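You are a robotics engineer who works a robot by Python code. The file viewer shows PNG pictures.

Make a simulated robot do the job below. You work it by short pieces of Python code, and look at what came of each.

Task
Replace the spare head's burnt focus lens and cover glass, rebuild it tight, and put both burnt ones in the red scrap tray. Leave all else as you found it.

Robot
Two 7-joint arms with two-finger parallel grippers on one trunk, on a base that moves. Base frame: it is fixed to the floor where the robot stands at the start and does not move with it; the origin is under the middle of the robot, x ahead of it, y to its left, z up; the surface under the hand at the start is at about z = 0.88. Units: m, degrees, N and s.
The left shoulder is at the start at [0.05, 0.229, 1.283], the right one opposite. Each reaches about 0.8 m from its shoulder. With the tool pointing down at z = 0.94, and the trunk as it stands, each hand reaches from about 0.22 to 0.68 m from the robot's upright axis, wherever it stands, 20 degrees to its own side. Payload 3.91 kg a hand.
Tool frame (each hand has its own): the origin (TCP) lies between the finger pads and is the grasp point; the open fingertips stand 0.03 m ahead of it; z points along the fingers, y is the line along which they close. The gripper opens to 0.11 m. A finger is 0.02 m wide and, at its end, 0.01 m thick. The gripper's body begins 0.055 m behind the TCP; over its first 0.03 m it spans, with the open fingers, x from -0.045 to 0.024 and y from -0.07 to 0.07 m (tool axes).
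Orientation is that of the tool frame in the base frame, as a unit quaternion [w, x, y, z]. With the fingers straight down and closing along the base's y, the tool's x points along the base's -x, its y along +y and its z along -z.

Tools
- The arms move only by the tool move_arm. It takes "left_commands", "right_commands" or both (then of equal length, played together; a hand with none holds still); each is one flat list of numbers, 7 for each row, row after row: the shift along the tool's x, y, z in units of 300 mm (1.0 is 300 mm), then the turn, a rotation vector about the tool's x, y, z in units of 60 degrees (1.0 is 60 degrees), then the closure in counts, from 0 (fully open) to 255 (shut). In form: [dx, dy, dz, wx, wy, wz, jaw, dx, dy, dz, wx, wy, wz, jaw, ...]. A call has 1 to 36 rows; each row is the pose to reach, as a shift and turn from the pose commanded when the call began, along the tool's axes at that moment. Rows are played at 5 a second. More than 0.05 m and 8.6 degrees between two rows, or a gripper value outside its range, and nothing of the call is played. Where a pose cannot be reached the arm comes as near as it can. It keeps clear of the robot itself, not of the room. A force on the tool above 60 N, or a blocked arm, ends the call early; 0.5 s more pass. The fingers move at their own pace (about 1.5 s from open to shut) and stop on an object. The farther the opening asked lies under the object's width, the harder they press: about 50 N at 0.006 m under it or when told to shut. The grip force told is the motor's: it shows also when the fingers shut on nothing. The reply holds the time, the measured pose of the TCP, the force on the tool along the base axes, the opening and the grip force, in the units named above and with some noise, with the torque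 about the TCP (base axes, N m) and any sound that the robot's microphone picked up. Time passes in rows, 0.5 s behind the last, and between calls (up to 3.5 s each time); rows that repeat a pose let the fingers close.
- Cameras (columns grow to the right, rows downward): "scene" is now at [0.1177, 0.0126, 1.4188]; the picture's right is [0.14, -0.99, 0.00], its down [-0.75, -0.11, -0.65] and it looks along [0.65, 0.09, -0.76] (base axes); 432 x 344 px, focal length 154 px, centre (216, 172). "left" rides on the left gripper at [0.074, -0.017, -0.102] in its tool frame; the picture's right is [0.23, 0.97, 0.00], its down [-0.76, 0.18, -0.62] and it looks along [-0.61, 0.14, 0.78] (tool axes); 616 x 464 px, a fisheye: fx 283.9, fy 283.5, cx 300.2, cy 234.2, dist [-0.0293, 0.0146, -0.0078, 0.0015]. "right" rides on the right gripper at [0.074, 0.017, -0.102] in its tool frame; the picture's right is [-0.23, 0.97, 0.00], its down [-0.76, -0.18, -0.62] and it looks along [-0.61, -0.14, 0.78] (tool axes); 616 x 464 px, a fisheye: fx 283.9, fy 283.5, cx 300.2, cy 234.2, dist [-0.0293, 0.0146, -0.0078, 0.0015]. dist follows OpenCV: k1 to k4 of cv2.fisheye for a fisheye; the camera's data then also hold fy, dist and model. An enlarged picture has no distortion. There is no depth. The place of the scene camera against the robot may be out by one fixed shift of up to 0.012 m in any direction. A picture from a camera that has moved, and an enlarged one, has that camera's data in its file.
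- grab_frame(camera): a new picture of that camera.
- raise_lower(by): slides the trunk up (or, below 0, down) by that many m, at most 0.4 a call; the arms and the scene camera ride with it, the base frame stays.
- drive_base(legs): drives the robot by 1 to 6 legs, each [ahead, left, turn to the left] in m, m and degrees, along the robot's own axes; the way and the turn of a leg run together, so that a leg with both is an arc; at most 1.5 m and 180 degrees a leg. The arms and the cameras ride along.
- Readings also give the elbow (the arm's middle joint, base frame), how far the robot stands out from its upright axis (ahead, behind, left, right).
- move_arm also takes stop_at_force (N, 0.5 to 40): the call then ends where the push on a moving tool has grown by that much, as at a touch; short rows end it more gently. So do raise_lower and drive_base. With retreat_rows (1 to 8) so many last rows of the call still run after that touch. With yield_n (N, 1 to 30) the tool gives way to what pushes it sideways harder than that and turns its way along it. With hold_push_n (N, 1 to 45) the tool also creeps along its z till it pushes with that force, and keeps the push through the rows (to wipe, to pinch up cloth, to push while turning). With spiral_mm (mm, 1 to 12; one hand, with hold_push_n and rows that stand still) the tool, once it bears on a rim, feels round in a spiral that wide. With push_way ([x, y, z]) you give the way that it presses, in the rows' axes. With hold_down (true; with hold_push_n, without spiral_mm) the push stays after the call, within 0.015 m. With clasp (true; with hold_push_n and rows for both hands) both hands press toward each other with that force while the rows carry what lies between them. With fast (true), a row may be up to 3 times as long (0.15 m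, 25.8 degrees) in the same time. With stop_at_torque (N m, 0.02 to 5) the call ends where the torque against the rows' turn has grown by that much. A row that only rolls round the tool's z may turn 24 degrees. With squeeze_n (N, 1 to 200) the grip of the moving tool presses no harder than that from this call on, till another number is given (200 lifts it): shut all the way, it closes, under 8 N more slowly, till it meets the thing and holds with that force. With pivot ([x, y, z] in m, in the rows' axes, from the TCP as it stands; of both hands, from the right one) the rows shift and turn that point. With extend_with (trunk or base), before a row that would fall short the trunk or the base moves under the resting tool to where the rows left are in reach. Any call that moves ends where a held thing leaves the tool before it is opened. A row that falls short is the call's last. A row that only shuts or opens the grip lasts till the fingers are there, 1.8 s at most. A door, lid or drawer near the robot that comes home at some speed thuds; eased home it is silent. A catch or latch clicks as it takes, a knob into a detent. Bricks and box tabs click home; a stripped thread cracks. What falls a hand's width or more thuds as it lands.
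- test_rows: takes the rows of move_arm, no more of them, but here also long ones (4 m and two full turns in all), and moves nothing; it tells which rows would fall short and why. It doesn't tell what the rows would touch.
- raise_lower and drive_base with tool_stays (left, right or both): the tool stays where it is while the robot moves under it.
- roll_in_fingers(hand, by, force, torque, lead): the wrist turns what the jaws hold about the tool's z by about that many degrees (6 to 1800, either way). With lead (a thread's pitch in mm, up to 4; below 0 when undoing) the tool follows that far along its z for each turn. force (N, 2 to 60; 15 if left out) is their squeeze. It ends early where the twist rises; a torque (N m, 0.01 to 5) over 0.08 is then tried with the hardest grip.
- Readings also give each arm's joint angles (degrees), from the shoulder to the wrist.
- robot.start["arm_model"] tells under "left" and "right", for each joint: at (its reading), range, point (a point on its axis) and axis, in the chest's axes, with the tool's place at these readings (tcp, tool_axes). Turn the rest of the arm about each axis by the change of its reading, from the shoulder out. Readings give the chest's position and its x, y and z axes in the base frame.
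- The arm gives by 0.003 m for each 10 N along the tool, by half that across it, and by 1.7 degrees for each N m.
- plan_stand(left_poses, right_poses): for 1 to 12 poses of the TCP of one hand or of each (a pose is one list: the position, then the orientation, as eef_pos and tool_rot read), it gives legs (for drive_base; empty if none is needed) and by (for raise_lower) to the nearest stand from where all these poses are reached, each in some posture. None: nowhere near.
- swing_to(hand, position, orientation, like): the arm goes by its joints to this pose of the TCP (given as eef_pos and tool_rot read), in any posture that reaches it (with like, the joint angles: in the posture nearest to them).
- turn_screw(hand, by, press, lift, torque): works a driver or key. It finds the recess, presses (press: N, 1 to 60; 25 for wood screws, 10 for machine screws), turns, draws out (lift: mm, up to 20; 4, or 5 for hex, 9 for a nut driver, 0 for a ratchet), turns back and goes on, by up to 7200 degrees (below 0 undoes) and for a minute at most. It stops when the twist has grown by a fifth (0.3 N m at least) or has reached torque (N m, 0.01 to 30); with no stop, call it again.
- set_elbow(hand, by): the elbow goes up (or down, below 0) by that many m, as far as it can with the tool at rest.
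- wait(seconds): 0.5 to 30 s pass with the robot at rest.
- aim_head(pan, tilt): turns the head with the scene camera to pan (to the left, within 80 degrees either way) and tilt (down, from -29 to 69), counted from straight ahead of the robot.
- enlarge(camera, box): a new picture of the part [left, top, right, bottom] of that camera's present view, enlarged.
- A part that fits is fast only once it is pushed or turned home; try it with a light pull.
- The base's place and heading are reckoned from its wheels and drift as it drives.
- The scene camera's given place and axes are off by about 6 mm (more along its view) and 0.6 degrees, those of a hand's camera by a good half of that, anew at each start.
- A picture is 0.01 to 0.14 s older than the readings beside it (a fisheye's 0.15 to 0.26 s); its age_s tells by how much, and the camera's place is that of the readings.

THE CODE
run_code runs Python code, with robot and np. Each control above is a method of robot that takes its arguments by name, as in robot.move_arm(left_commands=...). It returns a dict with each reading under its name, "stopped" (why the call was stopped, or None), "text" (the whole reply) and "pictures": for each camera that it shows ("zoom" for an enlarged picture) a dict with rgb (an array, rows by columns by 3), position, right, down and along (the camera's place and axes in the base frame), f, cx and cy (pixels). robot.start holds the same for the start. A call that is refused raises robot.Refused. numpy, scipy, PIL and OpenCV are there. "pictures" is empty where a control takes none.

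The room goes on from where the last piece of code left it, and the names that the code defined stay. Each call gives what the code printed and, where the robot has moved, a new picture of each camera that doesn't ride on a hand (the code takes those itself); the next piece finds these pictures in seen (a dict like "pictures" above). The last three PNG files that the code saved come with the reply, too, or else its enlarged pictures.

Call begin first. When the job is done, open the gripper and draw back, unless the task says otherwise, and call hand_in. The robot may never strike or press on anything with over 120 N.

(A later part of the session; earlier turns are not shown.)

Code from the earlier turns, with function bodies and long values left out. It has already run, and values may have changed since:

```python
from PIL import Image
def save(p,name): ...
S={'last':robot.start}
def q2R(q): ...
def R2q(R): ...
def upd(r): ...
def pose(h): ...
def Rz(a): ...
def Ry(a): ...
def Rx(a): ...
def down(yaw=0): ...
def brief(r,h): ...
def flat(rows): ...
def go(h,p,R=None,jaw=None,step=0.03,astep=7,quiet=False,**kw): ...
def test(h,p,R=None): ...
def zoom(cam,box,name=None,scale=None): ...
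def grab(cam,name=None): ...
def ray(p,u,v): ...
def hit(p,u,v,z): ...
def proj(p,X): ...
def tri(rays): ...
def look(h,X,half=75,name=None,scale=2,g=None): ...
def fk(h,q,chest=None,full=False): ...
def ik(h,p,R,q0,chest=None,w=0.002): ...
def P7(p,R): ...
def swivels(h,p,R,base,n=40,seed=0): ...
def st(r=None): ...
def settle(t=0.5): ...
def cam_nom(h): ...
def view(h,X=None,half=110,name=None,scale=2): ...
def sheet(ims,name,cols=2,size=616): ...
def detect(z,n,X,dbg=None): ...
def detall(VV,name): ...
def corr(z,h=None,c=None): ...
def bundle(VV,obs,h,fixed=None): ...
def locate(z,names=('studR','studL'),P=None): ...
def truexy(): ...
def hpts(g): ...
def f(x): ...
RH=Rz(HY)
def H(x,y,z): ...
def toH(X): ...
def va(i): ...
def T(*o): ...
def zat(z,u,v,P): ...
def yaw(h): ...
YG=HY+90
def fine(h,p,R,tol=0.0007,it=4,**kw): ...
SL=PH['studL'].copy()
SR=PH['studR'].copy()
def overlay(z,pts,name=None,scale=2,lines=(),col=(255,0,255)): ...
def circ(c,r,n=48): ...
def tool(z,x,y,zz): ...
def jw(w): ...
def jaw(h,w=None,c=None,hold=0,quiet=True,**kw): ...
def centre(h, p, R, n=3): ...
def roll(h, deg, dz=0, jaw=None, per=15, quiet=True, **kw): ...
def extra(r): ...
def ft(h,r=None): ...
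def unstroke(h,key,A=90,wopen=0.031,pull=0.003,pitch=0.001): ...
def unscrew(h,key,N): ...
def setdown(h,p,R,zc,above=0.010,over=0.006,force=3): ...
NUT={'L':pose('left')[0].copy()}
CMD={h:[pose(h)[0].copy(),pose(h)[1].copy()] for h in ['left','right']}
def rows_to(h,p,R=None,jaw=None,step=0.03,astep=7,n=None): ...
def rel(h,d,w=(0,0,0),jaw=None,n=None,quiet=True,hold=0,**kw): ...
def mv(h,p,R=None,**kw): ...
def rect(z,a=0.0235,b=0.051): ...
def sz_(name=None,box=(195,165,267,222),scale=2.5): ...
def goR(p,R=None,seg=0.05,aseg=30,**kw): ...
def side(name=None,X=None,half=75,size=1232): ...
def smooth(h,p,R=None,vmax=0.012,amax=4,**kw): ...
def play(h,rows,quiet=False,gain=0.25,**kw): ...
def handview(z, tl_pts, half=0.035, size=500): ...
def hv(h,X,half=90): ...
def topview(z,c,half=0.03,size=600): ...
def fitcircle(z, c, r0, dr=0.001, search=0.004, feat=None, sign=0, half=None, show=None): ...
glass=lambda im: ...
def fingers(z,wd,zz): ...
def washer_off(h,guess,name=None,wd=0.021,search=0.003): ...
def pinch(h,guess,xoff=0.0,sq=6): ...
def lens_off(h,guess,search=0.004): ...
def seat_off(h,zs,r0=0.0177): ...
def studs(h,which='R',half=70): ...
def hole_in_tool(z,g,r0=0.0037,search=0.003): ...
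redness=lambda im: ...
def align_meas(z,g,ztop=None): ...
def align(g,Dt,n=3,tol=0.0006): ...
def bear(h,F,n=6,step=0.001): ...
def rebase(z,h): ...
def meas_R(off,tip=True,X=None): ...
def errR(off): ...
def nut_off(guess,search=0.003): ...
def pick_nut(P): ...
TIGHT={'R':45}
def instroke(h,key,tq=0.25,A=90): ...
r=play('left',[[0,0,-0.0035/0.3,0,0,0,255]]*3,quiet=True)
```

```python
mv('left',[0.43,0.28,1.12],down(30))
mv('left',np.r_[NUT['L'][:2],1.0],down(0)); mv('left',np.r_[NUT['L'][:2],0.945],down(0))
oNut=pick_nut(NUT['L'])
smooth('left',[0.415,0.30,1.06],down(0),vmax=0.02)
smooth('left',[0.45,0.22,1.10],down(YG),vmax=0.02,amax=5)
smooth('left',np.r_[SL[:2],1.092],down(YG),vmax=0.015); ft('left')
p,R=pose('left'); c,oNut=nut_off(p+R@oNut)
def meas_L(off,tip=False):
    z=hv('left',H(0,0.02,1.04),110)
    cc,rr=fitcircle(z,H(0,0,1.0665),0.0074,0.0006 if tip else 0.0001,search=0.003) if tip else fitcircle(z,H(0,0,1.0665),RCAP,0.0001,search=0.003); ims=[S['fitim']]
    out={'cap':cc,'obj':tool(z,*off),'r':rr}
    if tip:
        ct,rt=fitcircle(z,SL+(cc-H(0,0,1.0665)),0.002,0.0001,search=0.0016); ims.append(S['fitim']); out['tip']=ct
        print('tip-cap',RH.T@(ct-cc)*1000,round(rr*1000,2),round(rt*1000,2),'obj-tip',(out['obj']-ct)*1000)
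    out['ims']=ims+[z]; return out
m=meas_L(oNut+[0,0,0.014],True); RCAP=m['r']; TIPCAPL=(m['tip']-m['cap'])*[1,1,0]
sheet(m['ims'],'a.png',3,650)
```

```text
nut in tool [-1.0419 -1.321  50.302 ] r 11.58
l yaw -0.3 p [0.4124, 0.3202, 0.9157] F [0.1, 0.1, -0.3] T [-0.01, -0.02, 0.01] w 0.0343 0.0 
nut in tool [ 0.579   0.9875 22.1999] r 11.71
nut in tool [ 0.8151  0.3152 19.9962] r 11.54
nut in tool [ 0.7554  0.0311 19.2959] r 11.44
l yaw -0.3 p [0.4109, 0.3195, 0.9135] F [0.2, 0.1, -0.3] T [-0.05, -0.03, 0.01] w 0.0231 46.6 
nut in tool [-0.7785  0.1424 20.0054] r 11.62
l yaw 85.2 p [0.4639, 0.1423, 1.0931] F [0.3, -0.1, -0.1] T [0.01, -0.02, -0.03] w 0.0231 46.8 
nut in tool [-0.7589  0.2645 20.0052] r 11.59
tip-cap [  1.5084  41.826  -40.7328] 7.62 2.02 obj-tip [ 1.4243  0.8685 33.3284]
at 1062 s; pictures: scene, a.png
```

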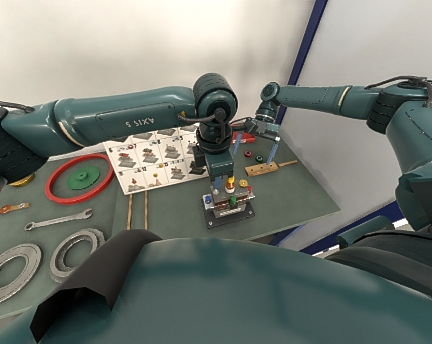

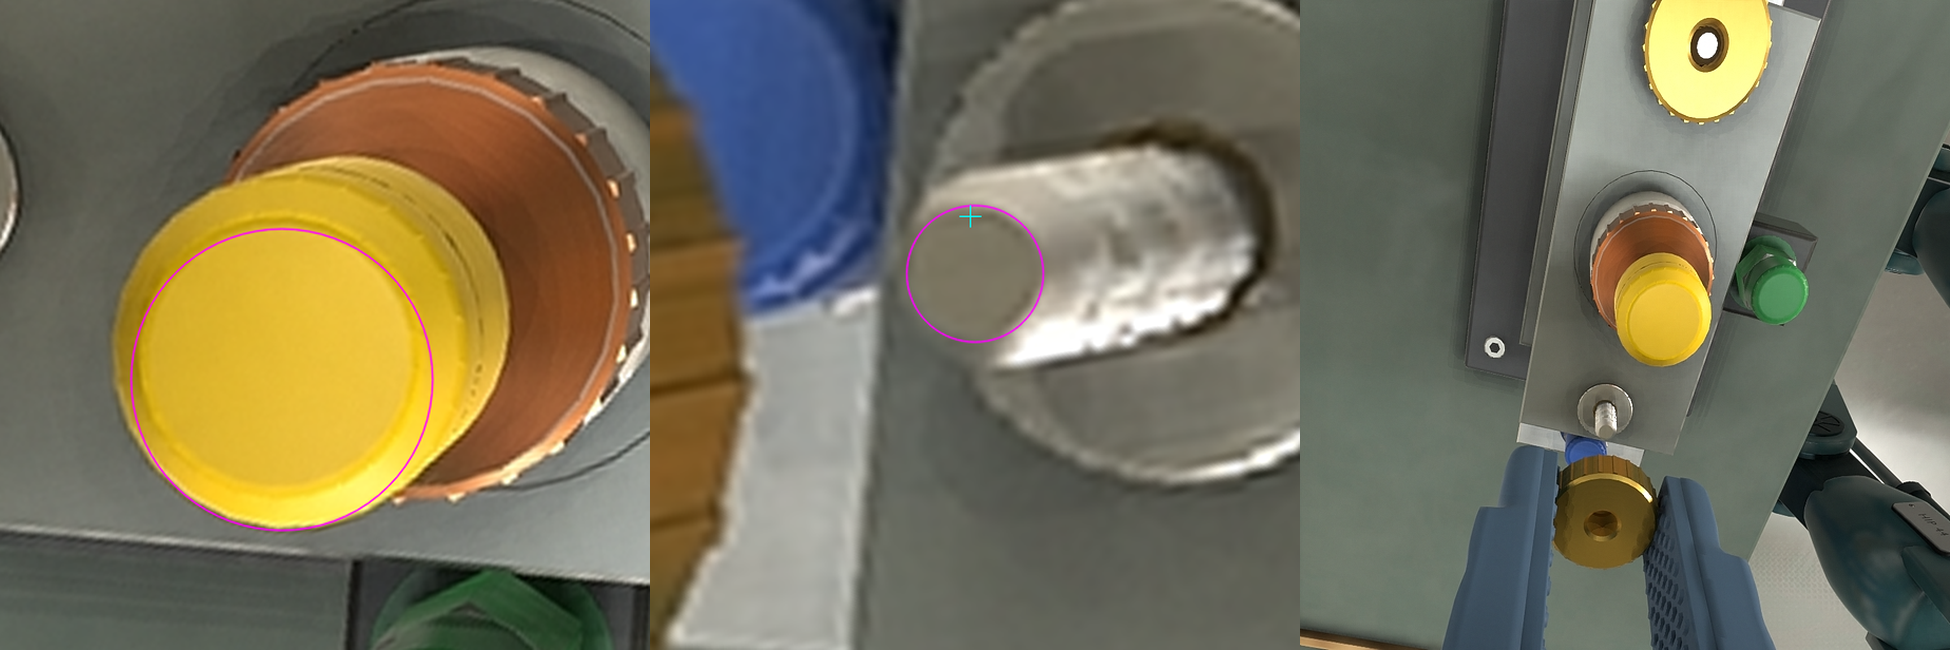

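```python
def rnut():
    z=hv('left',H(0,-0.02,1.026),150); c,r_=fitcircle(z,SR+[0,0,0.0003],0.0116,0.0002,search=0.003); return c,z
cR,z=rnut(); a=S['fitim']; DLR=(m['tip']-cR)*[1,1,0]; print(RH.T@DLR*1000)
def errL(off):
    c,z=rnut(); ob=tool(z,*off); e=(ob-(c+DLR))*[1,1,0]; print('obj - stud',e[:2]*1000,'height',round((ob[2]-1.0258)*1000,1)); return e
e=errL(oNut+[0,0,0.014])
r=rel('left',-e+[0,0,1.065-CMD['left'][0][2]],n=10,gain=0,stop_at_force=3); ft('left')
for i in range(3):
    e=errL(oNut+[0,0,0.014])
    if np.linalg.norm(e)<0.0005: break
    rel('left',-0.8*e,gain=0)
sheet([a,S['fitim'],side(X=SL,half=26)],'a.png',3,650)
```

```text
[ 0.1671 83.7674  0.    ]
obj - stud [1.2336 0.6269] height 33.3
l yaw 85.2 p [0.4628, 0.1395, 1.0646] F [0.3, -0.3, -0.4] T [-0.02, -0.01, -0.03] w 0.0231 46.5 
obj - stud [-0.5308 -0.2572] height 4.8
obj - stud [-0.4931 -0.2527] height 4.9
obj - stud [ 0.5188 -0.6156] height 5.4
at 1068 s; pictures: scene, a.png
```

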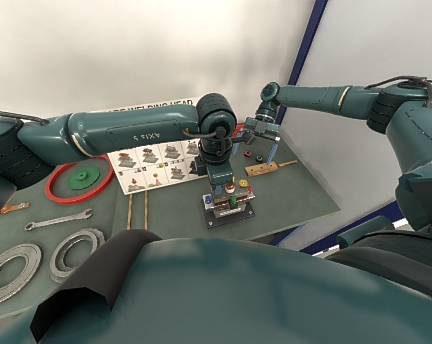

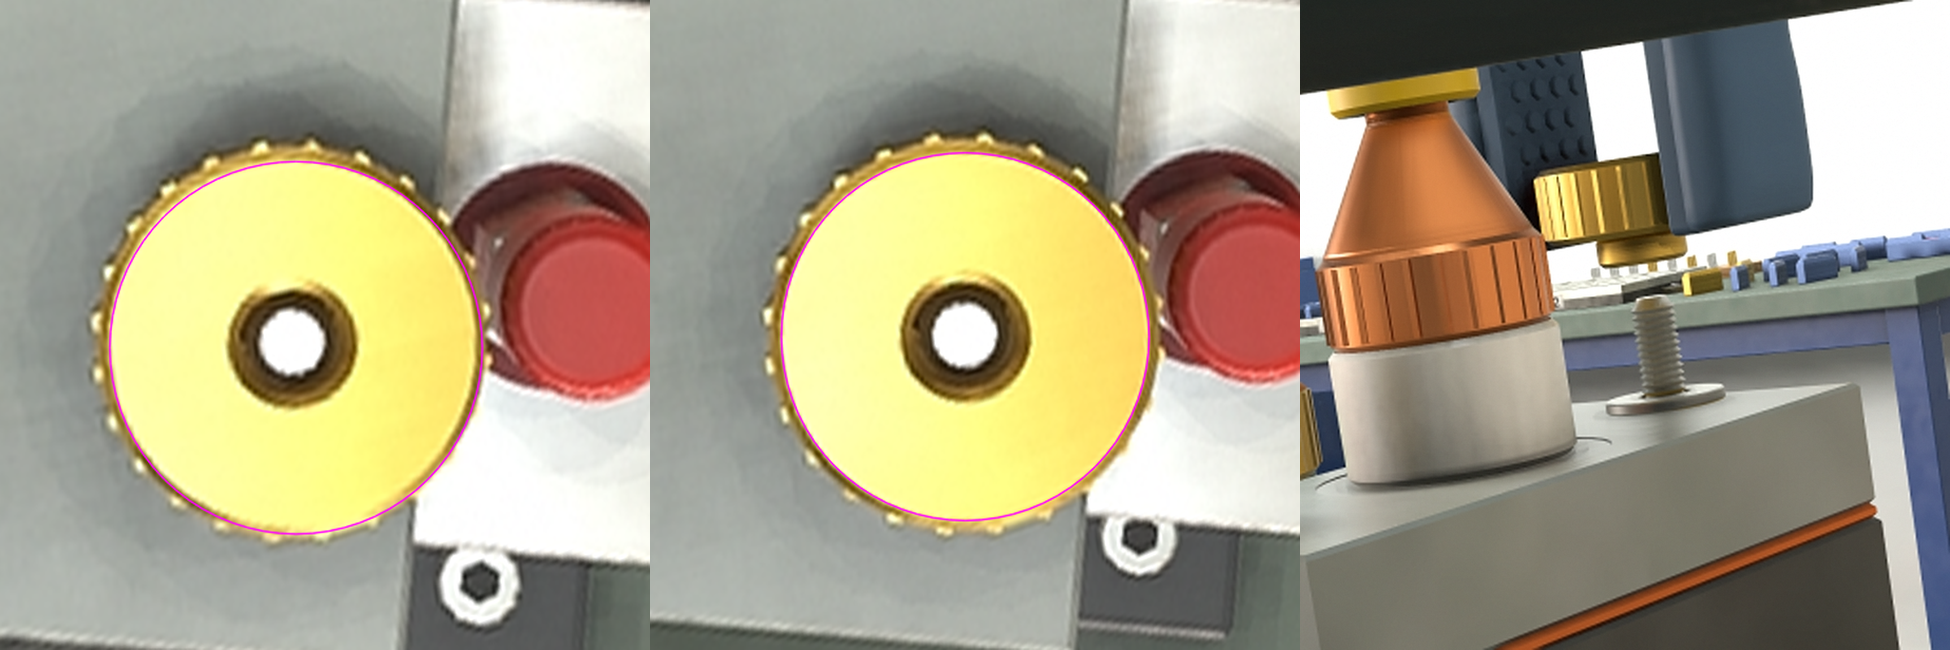

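```python
r=rel('left',[0,0,-0.020],n=26,gain=0,stop_at_force=5); ft('left')
side('a.png',X=SL,half=26,size=900)
```

```text
l yaw 85.2 p [0.4642, 0.1397, 1.0493] F [-0.5, 0.0, 0.5] T [-0.04, -0.03, 0.02] w 0.023 46.3 stopped in row 23 (left hand): the force on the tool changed by as much as was asked; the commanded pose now lies on the row's line, as far along as the tool got
at 1074 s; pictures: scene, a.png
```

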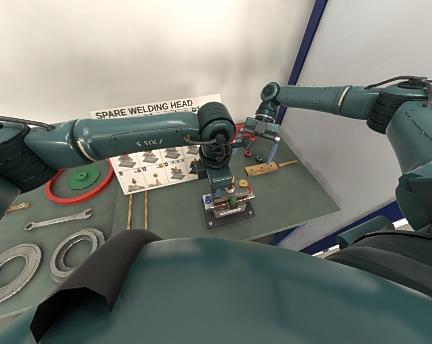

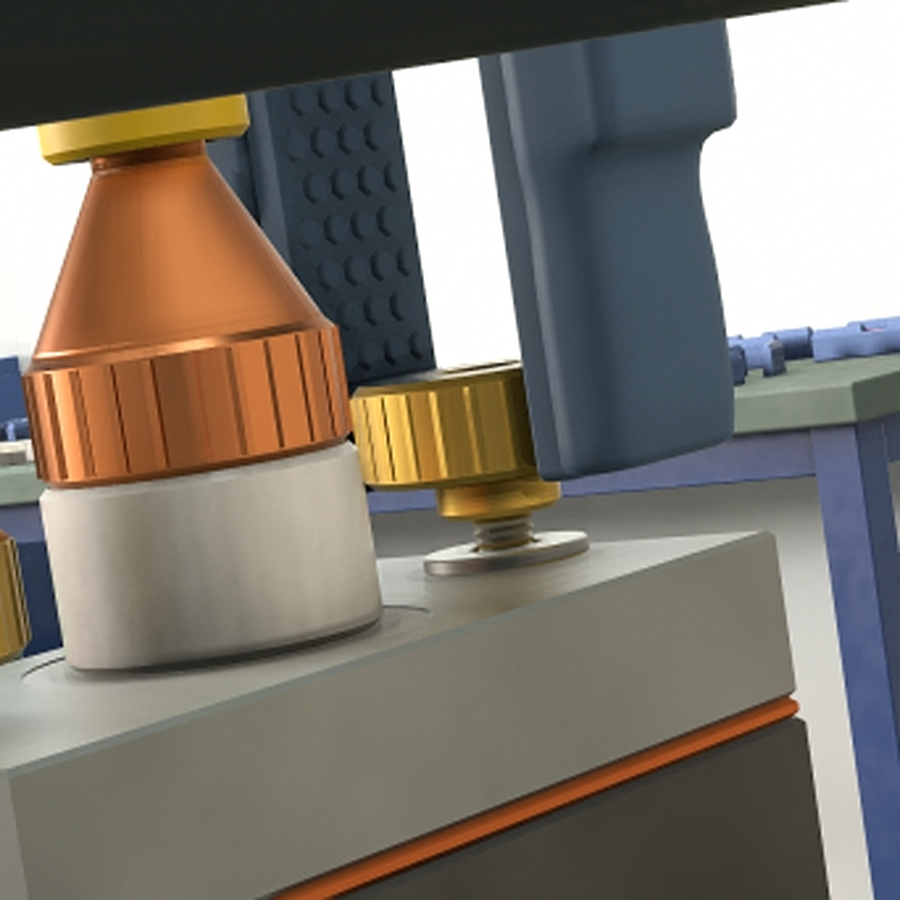

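```python
r=rel('left',[-0.0002,0.0003,-0.001],gain=0,hold=3); ft('left')
r=roll('left',-45,dz=-0.0001,per=9,stop_at_torque=0.3); ft('left'); TIGHT['L']=45
r=play('left',[[0,0,-0.0035/0.3,0,0,0,255]]*3,quiet=True); print('pull',r['left_ft_force']); play('left',[[0,0,0.003/0.3,0,0,0,255]],quiet=True)
if r['left_ft_force'][2]<-3:
    for i in range(14):
        if instroke('left','L'): break
side('a.png',X=SL,half=26,size=900)
```

```text
l yaw 85.4 p [0.4641, 0.1397, 1.0493] F [2.4, -2.5, 2.8] T [0.02, 0.04, 0.01] w 0.023 47.0 
l yaw 40.3 p [0.464, 0.1398, 1.0492] F [0.6, -3.9, 2.5] T [0.07, -0.02, 0.01] w 0.023 46.1 
pull [1.5, -4.6, -6.8]
135 l yaw 40.2 p [0.4641, 0.1408, 1.049] F [1.8, -1.4, 0.0] T [0.02, -0.02, 0.06] w 0.0234 50.0 
225 l yaw 40.1 p [0.4641, 0.1415, 1.0482] F [2.0, 0.8, -0.4] T [-0.03, 0.05, 0.04] w 0.0231 49.7 
316 l yaw 40.3 p [0.4639, 0.1403, 1.0482] F [1.6, -1.5, -0.7] T [0.0, 0.05, 0.02] w 0.0231 49.9 
406 l yaw 40.0 p [0.4641, 0.1404, 1.0483] F [2.7, -1.4, 0.6] T [0.1, 0.14, 0.0] w 0.0231 50.3 
496 l yaw 40.5 p [0.4644, 0.141, 1.0489] F [1.7, -1.5, 0.1] T [0.01, 0.03, 0.01] w 0.0229 49.8 
587 l yaw 40.3 p [0.4643, 0.1403, 1.048] F [5.3, -2.6, -0.5] T [0.03, 0.07, -0.01] w 0.0229 50.2 
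676 l yaw 40.9 p [0.4641, 0.1412, 1.0491] F [2.3, -1.8, 0.8] T [0.0, 0.06, 0.01] w 0.0229 50.0 
766 l yaw 40.5 p [0.4646, 0.1405, 1.0479] F [0.6, -0.5, -0.9] T [0.01, 0.02, 0.02] w 0.0234 50.0 
856 l yaw 40.5 p [0.4628, 0.1403, 1.0483] F [0.9, 0.1, 0.9] T [0.02, -0.01, 0.03] w 0.0232 49.6 
946 l yaw 40.0 p [0.4641, 0.1408, 1.0475] F [2.6, -1.6, 0.0] T [0.03, 0.03, 0.03] w 0.0229 49.5 
1037 l yaw 40.5 p [0.4637, 0.1405, 1.0473] F [1.2, -0.6, -0.3] T [-0.03, -0.01, 0.03] w 0.0233 50.5 
1127 l yaw 40.1 p [0.4643, 0.1406, 1.0477] F [2.8, -1.4, 0.2] T [0.01, 0.06, 0.08] w 0.0231 50.3 
1218 l yaw 40.3 p [0.4637, 0.1421, 1.0469] F [2.7, -2.3, 1.7] T [-0.01, 0.03, 0.06] w 0.0231 50.5 
1308 l yaw 40.3 p [0.4637, 0.141, 1.0471] F [0.1, -1.6, -0.1] T [-0.02, 0.03, 0.07] w 0.0231 49.7
at 1137 s; pictures: scene, a.png
```

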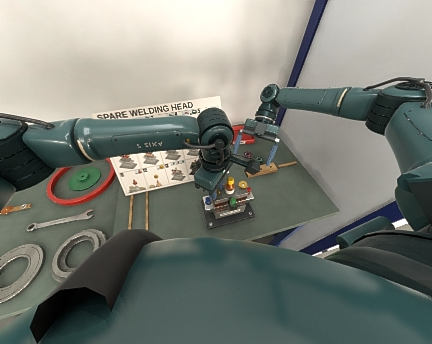

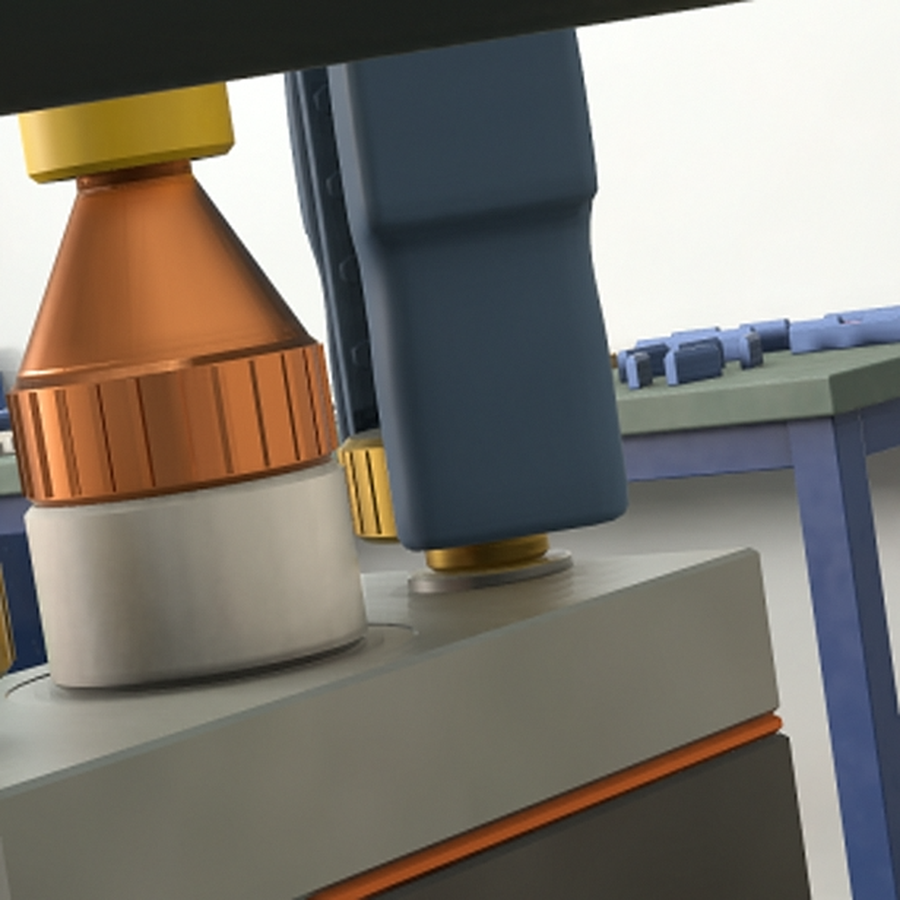

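```python
def finish(h,key,tq=0.3,N=4):
    for s_ in range(N):
        jaw(h,0.031); roll(h,YG+45-yaw(h),per=22.5); jaw(h,c=255); log=[]
        for i in range(15):
            y1=yaw(h); r=roll(h,-6,per=2,stop_at_torque=tq); TIGHT[key]+=y1-yaw(h); t=r[h+'_ft_torque'][2]; log.append((round(TIGHT[key]),t))
            if r['stopped'] or t>tq or extra(r):
                print(log); ft(h); return True
        print(log)
    return False
print(finish('left','L'))
```

```text
[(1313, 0.07), (1319, 0.06), (1325, 0.09), (1331, 0.07), (1337, 0.07), (1343, 0.09), (1349, 0.07), (1355, 0.11), (1362, 0.11), (1367, 0.07), (1373, 0.11), (1379, 0.04), (1386, 0.08), (1391, 0.12), (1397, 0.1)]
[(1403, 0.11), (1409, 0.11), (1415, 0.08), (1421, 0.11), (1427, 0.13), (1433, 0.14), (1439, 0.13), (1445, 0.14), (1451, 0.13), (1457, 0.09), (1463, 0.11), (1469, 0.16), (1475, 0.09), (1481, 0.17), (1487, 0.1)]
[(1493, 0.14), (1499, 0.15), (1505, 0.16), (1511, 0.14), (1515, 0.01)]
l yaw 102.8 p [0.4633, 0.1412, 1.0463] F [-0.2, 0.1, 0.2] T [0.0, -0.01, 0.01] w 0.0232 49.6 stopped in row 3 (left hand): the torque grew by the amount asked; the commanded pose is now the measured one
True
at 1176 s; pictures: scene
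```

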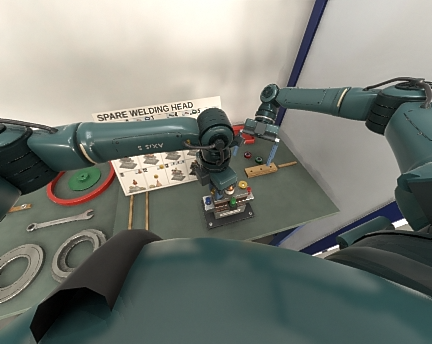

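```python
def nip(h):
    for i in range(5):
        r=play(h,[[0,0,0,0,0,0.6/60,255]]*3,quiet=True,gain=0); ft(h)
        if r[h+'_ft_torque'][2]>0.35: return True
    return False
print(nip('left'))
jaw('left',0.034); roll('left',YG-yaw('left'),per=15); rel('left',[0,0,0.072],n=8)
mv('left',np.r_[SR[:2],1.12],down(YG)); mv('left',np.r_[SR[:2],1.068],down(YG))
c,o=nut_off(SR+[0,0,0.0003])
r=rel('left',pose('left')[1]@np.array([o[0],o[1],0])*0.8+[0,0,1.0465-CMD['left'][0][2]],n=6,stop_at_force=4); ft('left'); assert not r['stopped']
print(finish('left','R'))
print(nip('left'))
```

```text
l yaw 102.7 p [0.4633, 0.1412, 1.0463] F [-1.2, -0.7, -7.5] T [-0.05, -0.1, 0.24] w 0.0232 49.4 
l yaw 102.3 p [0.4633, 0.1412, 1.0463] F [-1.7, -0.5, -8.4] T [-0.02, 0.0, 0.42] w 0.0232 50.1 
True
nut in tool [-0.6005  0.2923 44.2341] r 11.74
l yaw 85.2 p [0.4563, 0.0558, 1.0473] F [-0.2, -0.2, -0.1] T [-0.01, 0.01, -0.03] w 0.0342 0.1 
[(1313, 0.07), (1319, 0.04), (1325, 0.04), (1331, 0.09), (1337, 0.09), (1343, 0.07), (1349, 0.07), (1355, 0.09), (1361, 0.09), (1367, 0.06), (1373, 0.08), (1379, 0.07), (1385, 0.05), (1391, 0.07), (1397, 0.09)]
[(1402, 0.08), (1408, 0.09), (1414, 0.11), (1420, 0.09), (1426, 0.1), (1432, 0.15), (1438, 0.1), (1444, 0.14), (1450, 0.1), (1456, 0.14), (1462, 0.1), (1468, 0.11), (1474, 0.06), (1480, 0.13), (1486, 0.11)]
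[(1492, 0.17), (1498, 0.15), (1504, 0.1), (1510, 0.13), (1516, 0.13), (1522, 0.11), (1528, 0.12), (1534, 0.12), (1539, 0.32)]
l yaw 77.5 p [0.4561, 0.0571, 1.0463] F [2.8, -2.1, 1.3] T [0.02, -0.04, 0.32] w 0.023 50.2 
True
l yaw 76.6 p [0.4561, 0.0569, 1.0463] F [0.5, 1.7, 1.0] T [0.01, -0.02, 0.37] w 0.023 50.2 
True
at 1227 s; pictures: scene, 1679_zoom.png
```

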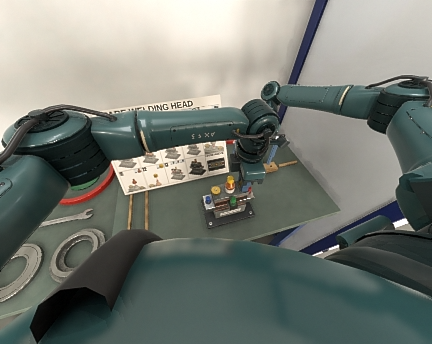

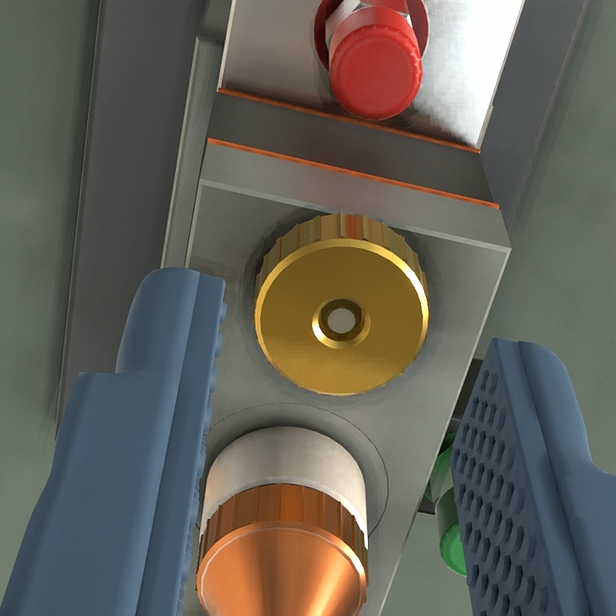

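```python
jaw('left',0.034); roll('left',YG-yaw('left'),per=15); rel('left',[0,0,0.075],n=8)
print(pose('left'), yaw('left')); print(pose('right'))
```

```text
(array([0.4567, 0.0572, 1.1236]), array([[-0.0834, -0.9965, -0.0015],
       [-0.9965,  0.0834, -0.0014],
       [ 0.0015,  0.0014, -1.    ]])) 85.2179351929615
(array([ 0.5647, -0.034 ,  1.0301]), array([[ 0.5034, -0.7044, -0.5004],
       [-0.4984, -0.7098,  0.4977],
       [-0.7058, -0.0011, -0.7084]]))
at 1231 s; pictures: scene
```

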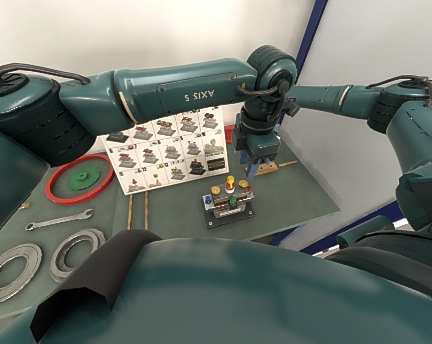

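```python
print(SL,SR,YG)
smooth('left',[SL[0],SL[1],1.122],down(YG))
smooth('left',[SL[0],SL[1],1.085],down(YG))
z=hv('left',[SL[0],SL[1],1.02],110); Image.fromarray(z['rgb']).save('a.png')
side('b.png')
print(pose('left'))
```

```text
[0.4634 0.1402 1.0258] [0.4566 0.057  1.0258] 85.33317011006726
(array([0.4634, 0.14  , 1.0857]), array([[-0.0834, -0.9965, -0.0015],
       [-0.9965,  0.0834, -0.0014],
       [ 0.0015,  0.0014, -1.    ]]))
at 1236 s; pictures: scene, a.png, b.png
```

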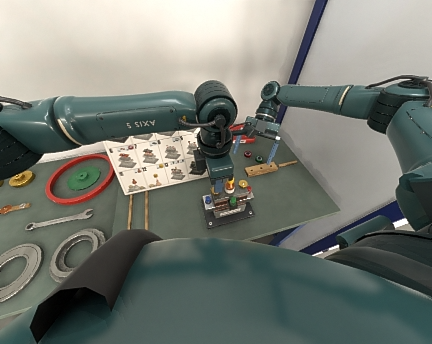

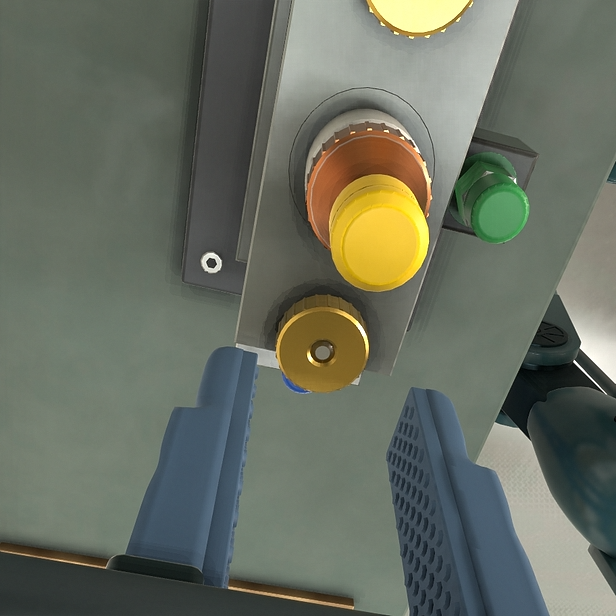

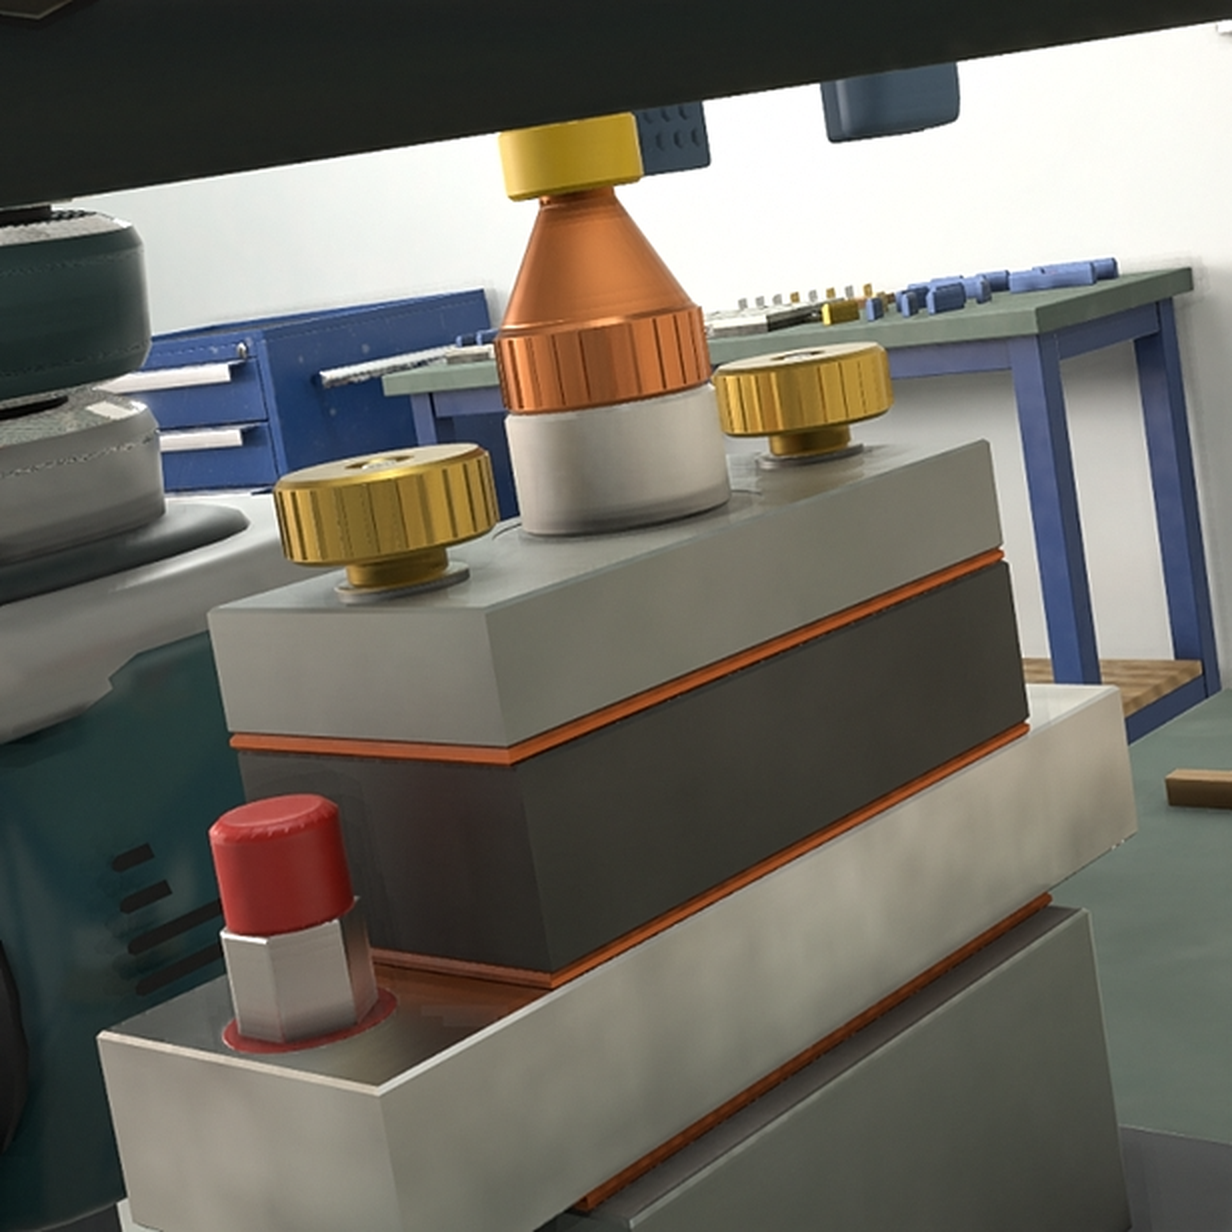

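```python
smooth('left',[SL[0],SL[1],1.0465],down(YG),vmax=0.008,stop_at_force=5)
ft('left')
r=jaw('left',c=255,hold=2,squeeze_n=60); print(r['text'])
y0=yaw('left')
ok=nip('left'); print(ok, yaw('left')-y0)
```

```text
l yaw 85.2 p [0.4628, 0.1404, 1.0481] F [-0.1, -1.1, 0.9] T [0.0, 0.02, -0.01] w 0.0341 0.1 
t: 1238.8
left_eef_pos: [0.4626, 0.1402, 1.0481]
left_tool_rot: [0.003, -0.676, 0.736, 0.002]
left_ft_force: [-1.5, -0.6, 0.5]
left_mean force: [-0.03, 0.02, -0.15]
left_ft_torque: [-0.02, 0.0, -0.01]
left_gripper_width: 0.0234
left_finger_force: 50.0
left_joint angles: [86.6, -4.3, -94.7, 93.7, -93.6, 86.2, 2.9]
left_elbow: [0.4832, 0.4395, 1.2603]
right_eef_pos: [0.5648, -0.034, 1.0301]
right_tool_rot: [-0.146, 0.855, -0.352, -0.353]
right_ft_force: [-0.1, 0.1, 0.1]
right_mean force: [0.08, 0.04, 0.07]
right_ft_torque: [0.0, 0.0, 0.01]
right_gripper_width: 0.1094
right_finger_force: 0.1
right_joint angles: [81.1, 52.9, -97.6, 72.7, 129.5, -95.0, -118.3]
right_elbow: [0.3804, -0.2129, 1.245]
left joints allow a turn about the tool's z of: [170.0, -170.0]
trunk travel left (down, up): [-0.5, 0.003]
robot x, y, heading: [0.1269, 0.2505, 0.4]
stands out: [0.578, 0.295, 0.295, 0.526]
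chest position: [0.1275, 0.2486, 1.2797]
chest axes: [[1.0, 0.007, 0.0], [-0.007, 1.0, 0.0], [0.0, 0.0, 1.0]]
head pan, tilt: [-20.0, 51.9]
l yaw 84.9 p [0.4626, 0.1402, 1.0481] F [0.1, -0.4, -0.2] T [-0.02, -0.04, 0.17] w 0.0234 50.3 
l yaw 84.0 p [0.4626, 0.14, 1.0481] F [-0.5, 1.3, 0.0] T [0.06, -0.03, 0.12] w 0.0234 50.4 
l yaw 83.4 p [0.4626, 0.14, 1.0481] F [-0.1, 1.5, -0.4] T [0.0, 0.01, 0.07] w 0.0236 49.9 
l yaw 83.0 p [0.4626, 0.14, 1.0481] F [-0.8, 0.7, -0.8] T [-0.03, 0.02, 0.15] w 0.0236 50.2 
l yaw 82.3 p [0.4626, 0.1399, 1.0481] F [-0.3, 0.2, -0.5] T [-0.02, 0.03, 0.06] w 0.0236 49.9 
False -2.837119851653128
at 1242 s; pictures: scene
```

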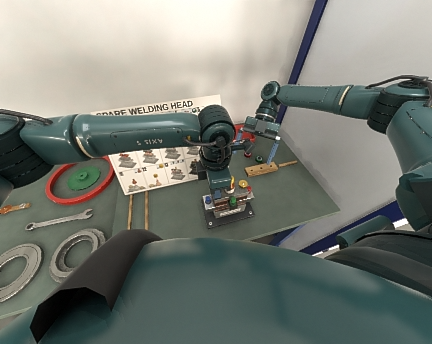

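```python
for k in range(4):
    ok=nip('left'); print(ok, yaw('left')-y0)
    if ok: break
```

```text
l yaw 82.0 p [0.4626, 0.1399, 1.0481] F [-0.8, 0.1, 0.3] T [0.02, 0.01, 0.08] w 0.0235 49.9 
l yaw 81.1 p [0.4626, 0.1399, 1.0481] F [-1.0, -1.3, -0.6] T [0.02, 0.03, 0.07] w 0.0235 50.1 
l yaw 80.7 p [0.4626, 0.1399, 1.0481] F [-0.1, -0.2, -0.4] T [0.02, -0.02, 0.06] w 0.0235 50.0 
l yaw 79.8 p [0.4626, 0.1401, 1.0481] F [-0.6, -1.2, -0.7] T [-0.03, 0.05, 0.06] w 0.0233 50.2 
l yaw 79.4 p [0.4626, 0.1402, 1.0481] F [-0.5, -1.0, -0.1] T [-0.04, -0.05, 0.08] w 0.0233 50.0 
False -5.6836244223560755
l yaw 78.7 p [0.4626, 0.1402, 1.0481] F [-1.9, 0.5, 0.5] T [-0.02, 0.02, 0.1] w 0.0233 49.9 
l yaw 78.4 p [0.4626, 0.1401, 1.0481] F [-0.8, -0.5, -0.3] T [-0.01, -0.03, 0.11] w 0.0233 49.5 
l yaw 77.7 p [0.4626, 0.14, 1.0481] F [-2.2, 1.4, 0.3] T [-0.01, 0.03, 0.18] w 0.0232 49.4 
l yaw 77.2 p [0.4626, 0.1399, 1.0481] F [-1.1, 0.5, -1.1] T [0.04, 0.03, 0.22] w 0.0232 50.3 
l yaw 76.6 p [0.4625, 0.1399, 1.0481] F [-0.1, -0.3, -0.5] T [-0.01, 0.0, 0.24] w 0.0232 49.9 
False -8.529382811748746
l yaw 76.1 p [0.4626, 0.1401, 1.0481] F [-1.5, -2.2, -0.1] T [-0.05, 0.01, 0.25] w 0.0232 50.5 
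l yaw 75.5 p [0.4626, 0.1402, 1.0481] F [-0.5, -1.8, -0.7] T [-0.03, 0.02, 0.28] w 0.0232 50.1 
l yaw 75.0 p [0.4626, 0.1402, 1.0481] F [-2.8, 0.4, 0.4] T [-0.01, -0.02, 0.31] w 0.0232 50.0 
l yaw 74.6 p [0.4626, 0.1402, 1.0481] F [-1.6, -0.3, 0.0] T [0.01, 0.02, 0.36] w 0.0232 49.6 
True -10.568860086309044
at 1252 s; pictures: scene
```

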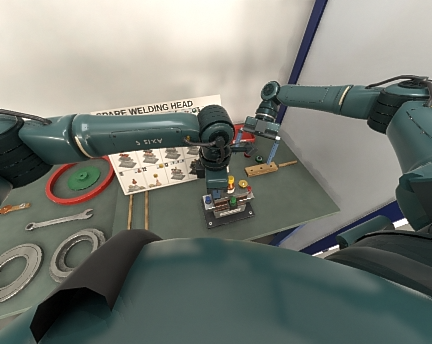

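```python
for i in range(2):
    r=play('left',[[0,0,0,0,0,0.6/60,255]]*3,quiet=True,gain=0); ft('left')
    if r['left_ft_torque'][2]>0.42: break
r=robot.wait(seconds=1.5); print(r['left_ft_torque'], yaw('left'))
jaw('left',0.034); roll('left',YG-yaw('left'),per=15); rel('left',[0,0,0.075],n=8)
smooth('left',[SR[0],SR[1],1.122],down(YG))
smooth('left',[SR[0],SR[1],1.085],down(YG))
z=hv('left',[SR[0],SR[1],1.02],110); Image.fromarray(z['rgb']).save('a.png')
smooth('left',[SR[0],SR[1],1.0455],down(YG),vmax=0.008,stop_at_force=5)
ft('left')
r=jaw('left',c=255,hold=2,squeeze_n=60); ft('left')
y0=yaw('left')
for k in range(4):
    ok=nip('left'); print(ok, yaw('left')-y0)
    if ok: break
```

```text
l yaw 73.9 p [0.4627, 0.1403, 1.0481] F [-0.7, -0.7, -1.1] T [0.02, 0.05, 0.39] w 0.0232 49.9 
l yaw 73.6 p [0.4627, 0.1403, 1.0482] F [-1.0, -0.4, -3.3] T [-0.02, 0.01, 0.4] w 0.0232 49.8 
[0.0, -0.02, 0.36] 73.57936691250632
l yaw 85.4 p [0.4557, 0.0572, 1.0455] F [-0.1, -0.4, -1.0] T [-0.01, -0.05, 0.0] w 0.0344 0.0 
l yaw 85.4 p [0.456, 0.0573, 1.0454] F [-0.5, -0.9, 0.6] T [0.01, 0.01, 0.0] w 0.0233 50.0 
l yaw 85.1 p [0.456, 0.0573, 1.0454] F [-0.7, -0.4, 0.1] T [-0.01, 0.01, 0.13] w 0.0233 49.4 
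l yaw 84.2 p [0.456, 0.0574, 1.0454] F [0.0, 0.2, 0.0] T [0.0, 0.02, 0.12] w 0.0232 50.0 
l yaw 83.5 p [0.456, 0.0573, 1.0454] F [-0.1, 0.1, 0.5] T [0.0, 0.01, 0.12] w 0.0232 49.7 
l yaw 83.2 p [0.456, 0.0573, 1.0454] F [0.3, 0.2, 0.2] T [0.05, 0.02, 0.07] w 0.0232 49.7 
l yaw 82.5 p [0.456, 0.0575, 1.0454] F [-0.8, -2.5, -0.3] T [-0.05, -0.01, 0.06] w 0.0232 50.2 
False -2.922060512762357
l yaw 82.0 p [0.456, 0.0576, 1.0454] F [0.1, -2.4, 1.4] T [-0.03, -0.02, 0.03] w 0.0233 49.7 
l yaw 81.1 p [0.4563, 0.0574, 1.0448] F [-0.7, -3.3, -0.2] T [-0.03, 0.02, 0.05] w 0.0233 50.0 
l yaw 80.8 p [0.4563, 0.0573, 1.0448] F [-0.3, 0.2, -0.3] T [-0.05, 0.04, 0.11] w 0.0233 49.6 
l yaw 80.0 p [0.4563, 0.0573, 1.0448] F [-0.7, 0.4, 0.5] T [0.0, -0.02, 0.16] w 0.0232 49.4 
l yaw 79.7 p [0.4563, 0.0573, 1.0448] F [0.3, 0.0, -0.3] T [0.01, -0.04, 0.21] w 0.0232 49.8 
False -5.680596647770585
l yaw 78.9 p [0.4563, 0.0574, 1.0448] F [-0.2, -2.0, -0.8] T [-0.05, 0.04, 0.21] w 0.0232 50.1 
l yaw 78.4 p [0.4564, 0.0575, 1.0448] F [0.0, -2.0, -1.1] T [-0.01, -0.04, 0.24] w 0.0232 50.4 
l yaw 77.9 p [0.4564, 0.0577, 1.0448] F [1.9, -2.1, 0.1] T [-0.01, 0.01, 0.29] w 0.0232 50.1 
l yaw 77.4 p [0.4564, 0.0577, 1.0448] F [-0.3, 0.0, 0.0] T [0.0, -0.02, 0.37] w 0.0232 49.7 
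True -7.9710588447033075
at 1277 s; pictures: scene, a.png
```

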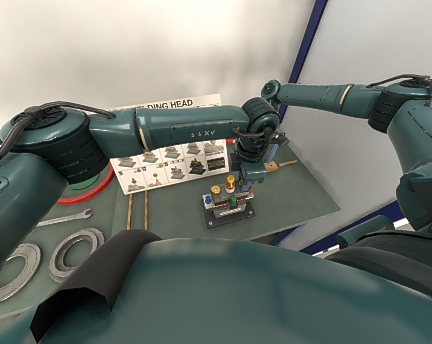

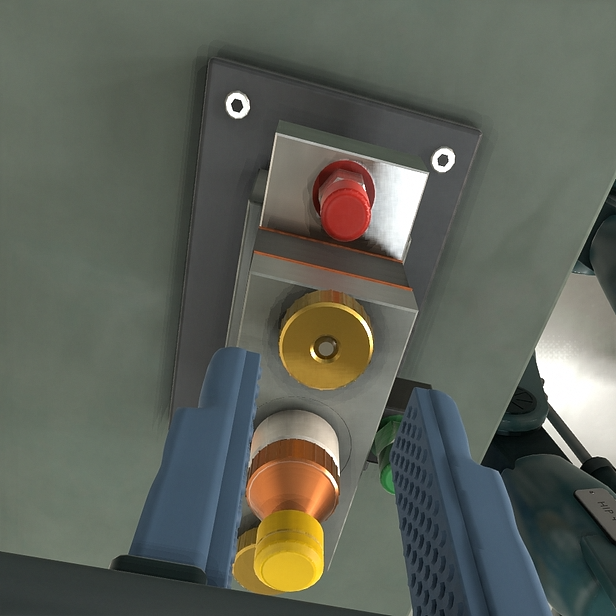

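```python
jaw('left',0.034); roll('left',YG-yaw('left'),per=15)
robot.wait(seconds=0.5)
z1=hv('left',[SR[0],SR[1],1.024],45)
r=jaw('left',c=255,hold=2,squeeze_n=60); ft('left')
y0=yaw('left')
for k in range(4):
    ok=nip('left'); print(ok, yaw('left')-y0)
    if ok: break
jaw('left',0.034); roll('left',YG-yaw('left'),per=15)
robot.wait(seconds=0.5)
z2=hv('left',[SR[0],SR[1],1.024],45)
sheet([Image.fromarray(z1['rgb']),Image.fromarray(z2['rgb'])],'a.png',2,616)
print(z1['tp'],z2['tp'])
```

```text
l yaw 85.2 p [0.4563, 0.0577, 1.0449] F [-0.8, 0.2, 0.9] T [-0.02, -0.04, -0.02] w 0.0236 50.0 
l yaw 84.7 p [0.4563, 0.0577, 1.0449] F [0.0, 0.3, -0.1] T [0.02, 0.0, 0.12] w 0.0236 50.6 
l yaw 84.2 p [0.4563, 0.0577, 1.0449] F [-0.9, -0.2, -0.3] T [0.02, -0.06, 0.08] w 0.0235 50.2 
l yaw 83.4 p [0.4563, 0.0577, 1.0449] F [0.0, 0.7, 0.3] T [-0.01, 0.0, 0.09] w 0.0235 49.8 
l yaw 82.9 p [0.4563, 0.0577, 1.0449] F [-0.4, -0.6, -3.2] T [0.03, -0.05, 0.05] w 0.0235 50.4 
l yaw 82.3 p [0.4564, 0.0577, 1.0449] F [-1.4, 1.1, -2.9] T [0.01, 0.03, 0.06] w 0.0232 49.5 
False -2.9214881751437787
l yaw 81.8 p [0.4564, 0.0577, 1.0449] F [-0.3, 0.0, -3.6] T [-0.01, 0.02, 0.08] w 0.0232 50.4 
l yaw 81.1 p [0.4564, 0.0576, 1.045] F [-0.9, 0.6, -4.0] T [0.01, -0.03, 0.12] w 0.0232 49.9 
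l yaw 80.3 p [0.4564, 0.0576, 1.045] F [-1.2, 0.5, -2.4] T [-0.02, -0.03, 0.11] w 0.0232 50.2 
l yaw 80.3 p [0.4564, 0.0575, 1.045] F [-2.4, -0.1, -3.2] T [0.01, 0.04, 0.15] w 0.0231 50.4 
l yaw 79.5 p [0.4564, 0.0575, 1.0451] F [-0.5, 0.0, -3.2] T [0.03, 0.03, 0.16] w 0.0231 49.8 
False -5.7676964086935385
l yaw 78.9 p [0.4564, 0.0577, 1.0451] F [-0.9, 0.4, -1.8] T [-0.02, -0.03, 0.24] w 0.0231 49.8 
l yaw 78.4 p [0.4564, 0.0577, 1.0451] F [-0.7, 0.3, -0.4] T [-0.05, -0.01, 0.23] w 0.0231 49.7 
l yaw 77.8 p [0.4564, 0.0576, 1.0451] F [-0.9, 0.2, -0.9] T [0.0, -0.01, 0.3] w 0.0231 49.7 
l yaw 77.2 p [0.4564, 0.0576, 1.0451] F [-0.5, -0.2, -0.2] T [-0.02, -0.03, 0.33] w 0.0231 50.1 
l yaw 76.8 p [0.4564, 0.0575, 1.0451] F [-1.5, 0.4, -0.6] T [0.01, 0.01, 0.37] w 0.0231 49.8 
True -8.453046752434147
[0.4563 0.0577 1.0448] [0.456  0.0575 1.0458]
at 1294 s; pictures: scene, a.png
```

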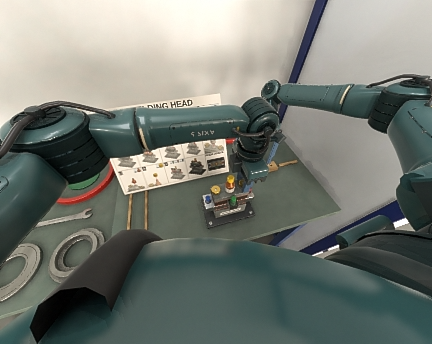

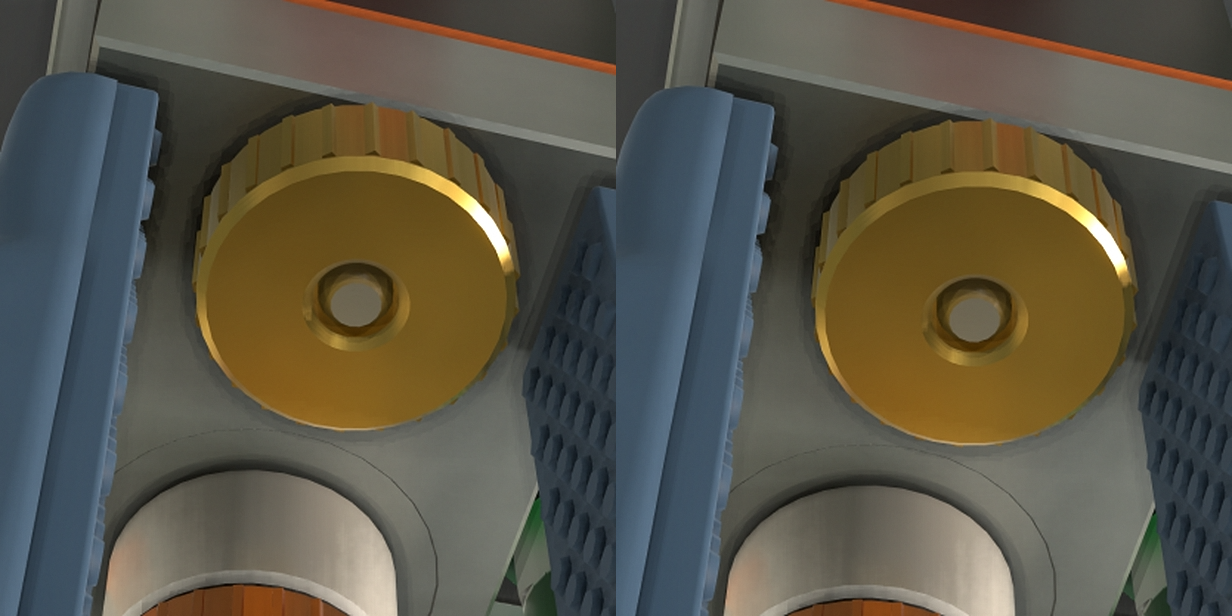

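```python
def firm(h,T=0.55,maxdeg=22):
    y0=yaw(h); log=[]
    for i in range(40):
        r=play(h,[[0,0,0,0,0,0.8/60,255]]*2,quiet=True,gain=0)
        t=r[h+'_ft_torque'][2]; log.append((round(y0-yaw(h),1),t))
        if 'sound' in r['text'].lower() or 'crack' in r['text'].lower(): print(r['text']); break
        if t>T or y0-yaw(h)>maxdeg: break
    print(log); return t
r=jaw('left',c=255,hold=2,squeeze_n=60); ft('left')
firm('left')
zz=hv('left',[SR[0],SR[1],1.024],45)
jaw('left',0.034); roll('left',YG-yaw('left'),per=15)
robot.wait(seconds=0.5)
z3=hv('left',[SR[0],SR[1],1.024],45)
sheet([Image.fromarray(z2['rgb']),Image.fromarray(z3['rgb']),Image.fromarray(zz['rgb'])],'a.png',2,616)
```

```text
l yaw 85.2 p [0.4557, 0.0575, 1.0458] F [-0.5, -0.7, -1.0] T [0.02, 0.03, 0.01] w 0.0235 50.0 
[(np.float64(0.4), 0.1), (np.float64(1.3), 0.09), (np.float64(2.2), 0.07), (np.float64(2.6), 0.06), (np.float64(3.5), 0.08), (np.float64(4.5), 0.13), (np.float64(5.0), 0.18), (np.float64(5.8), 0.2), (np.float64(6.7), 0.27), (np.float64(7.2), 0.28), (np.float64(8.1), 0.35), (np.float64(8.7), 0.41), (np.float64(9.6), 0.42), (np.float64(10.0), 0.47), (np.float64(10.9), 0.48), (np.float64(11.7), 0.52), (np.float64(12.5), 0.47), (np.float64(13.4), 0.47), (np.float64(14.2), 0.47), (np.float64(15.0), 0.43), (np.float64(16.0), 0.43), (np.float64(16.7), 0.44), (np.float64(17.6), 0.4), (np.float64(18.5), 0.33), (np.float64(18.9), 0.34), (np.float64(20.0), 0.27), (np.float64(21.0), 0.32), (np.float64(21.6), 0.29), (np.float64(22.4), 0.3)]
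at 1313 s; pictures: scene, a.png
```

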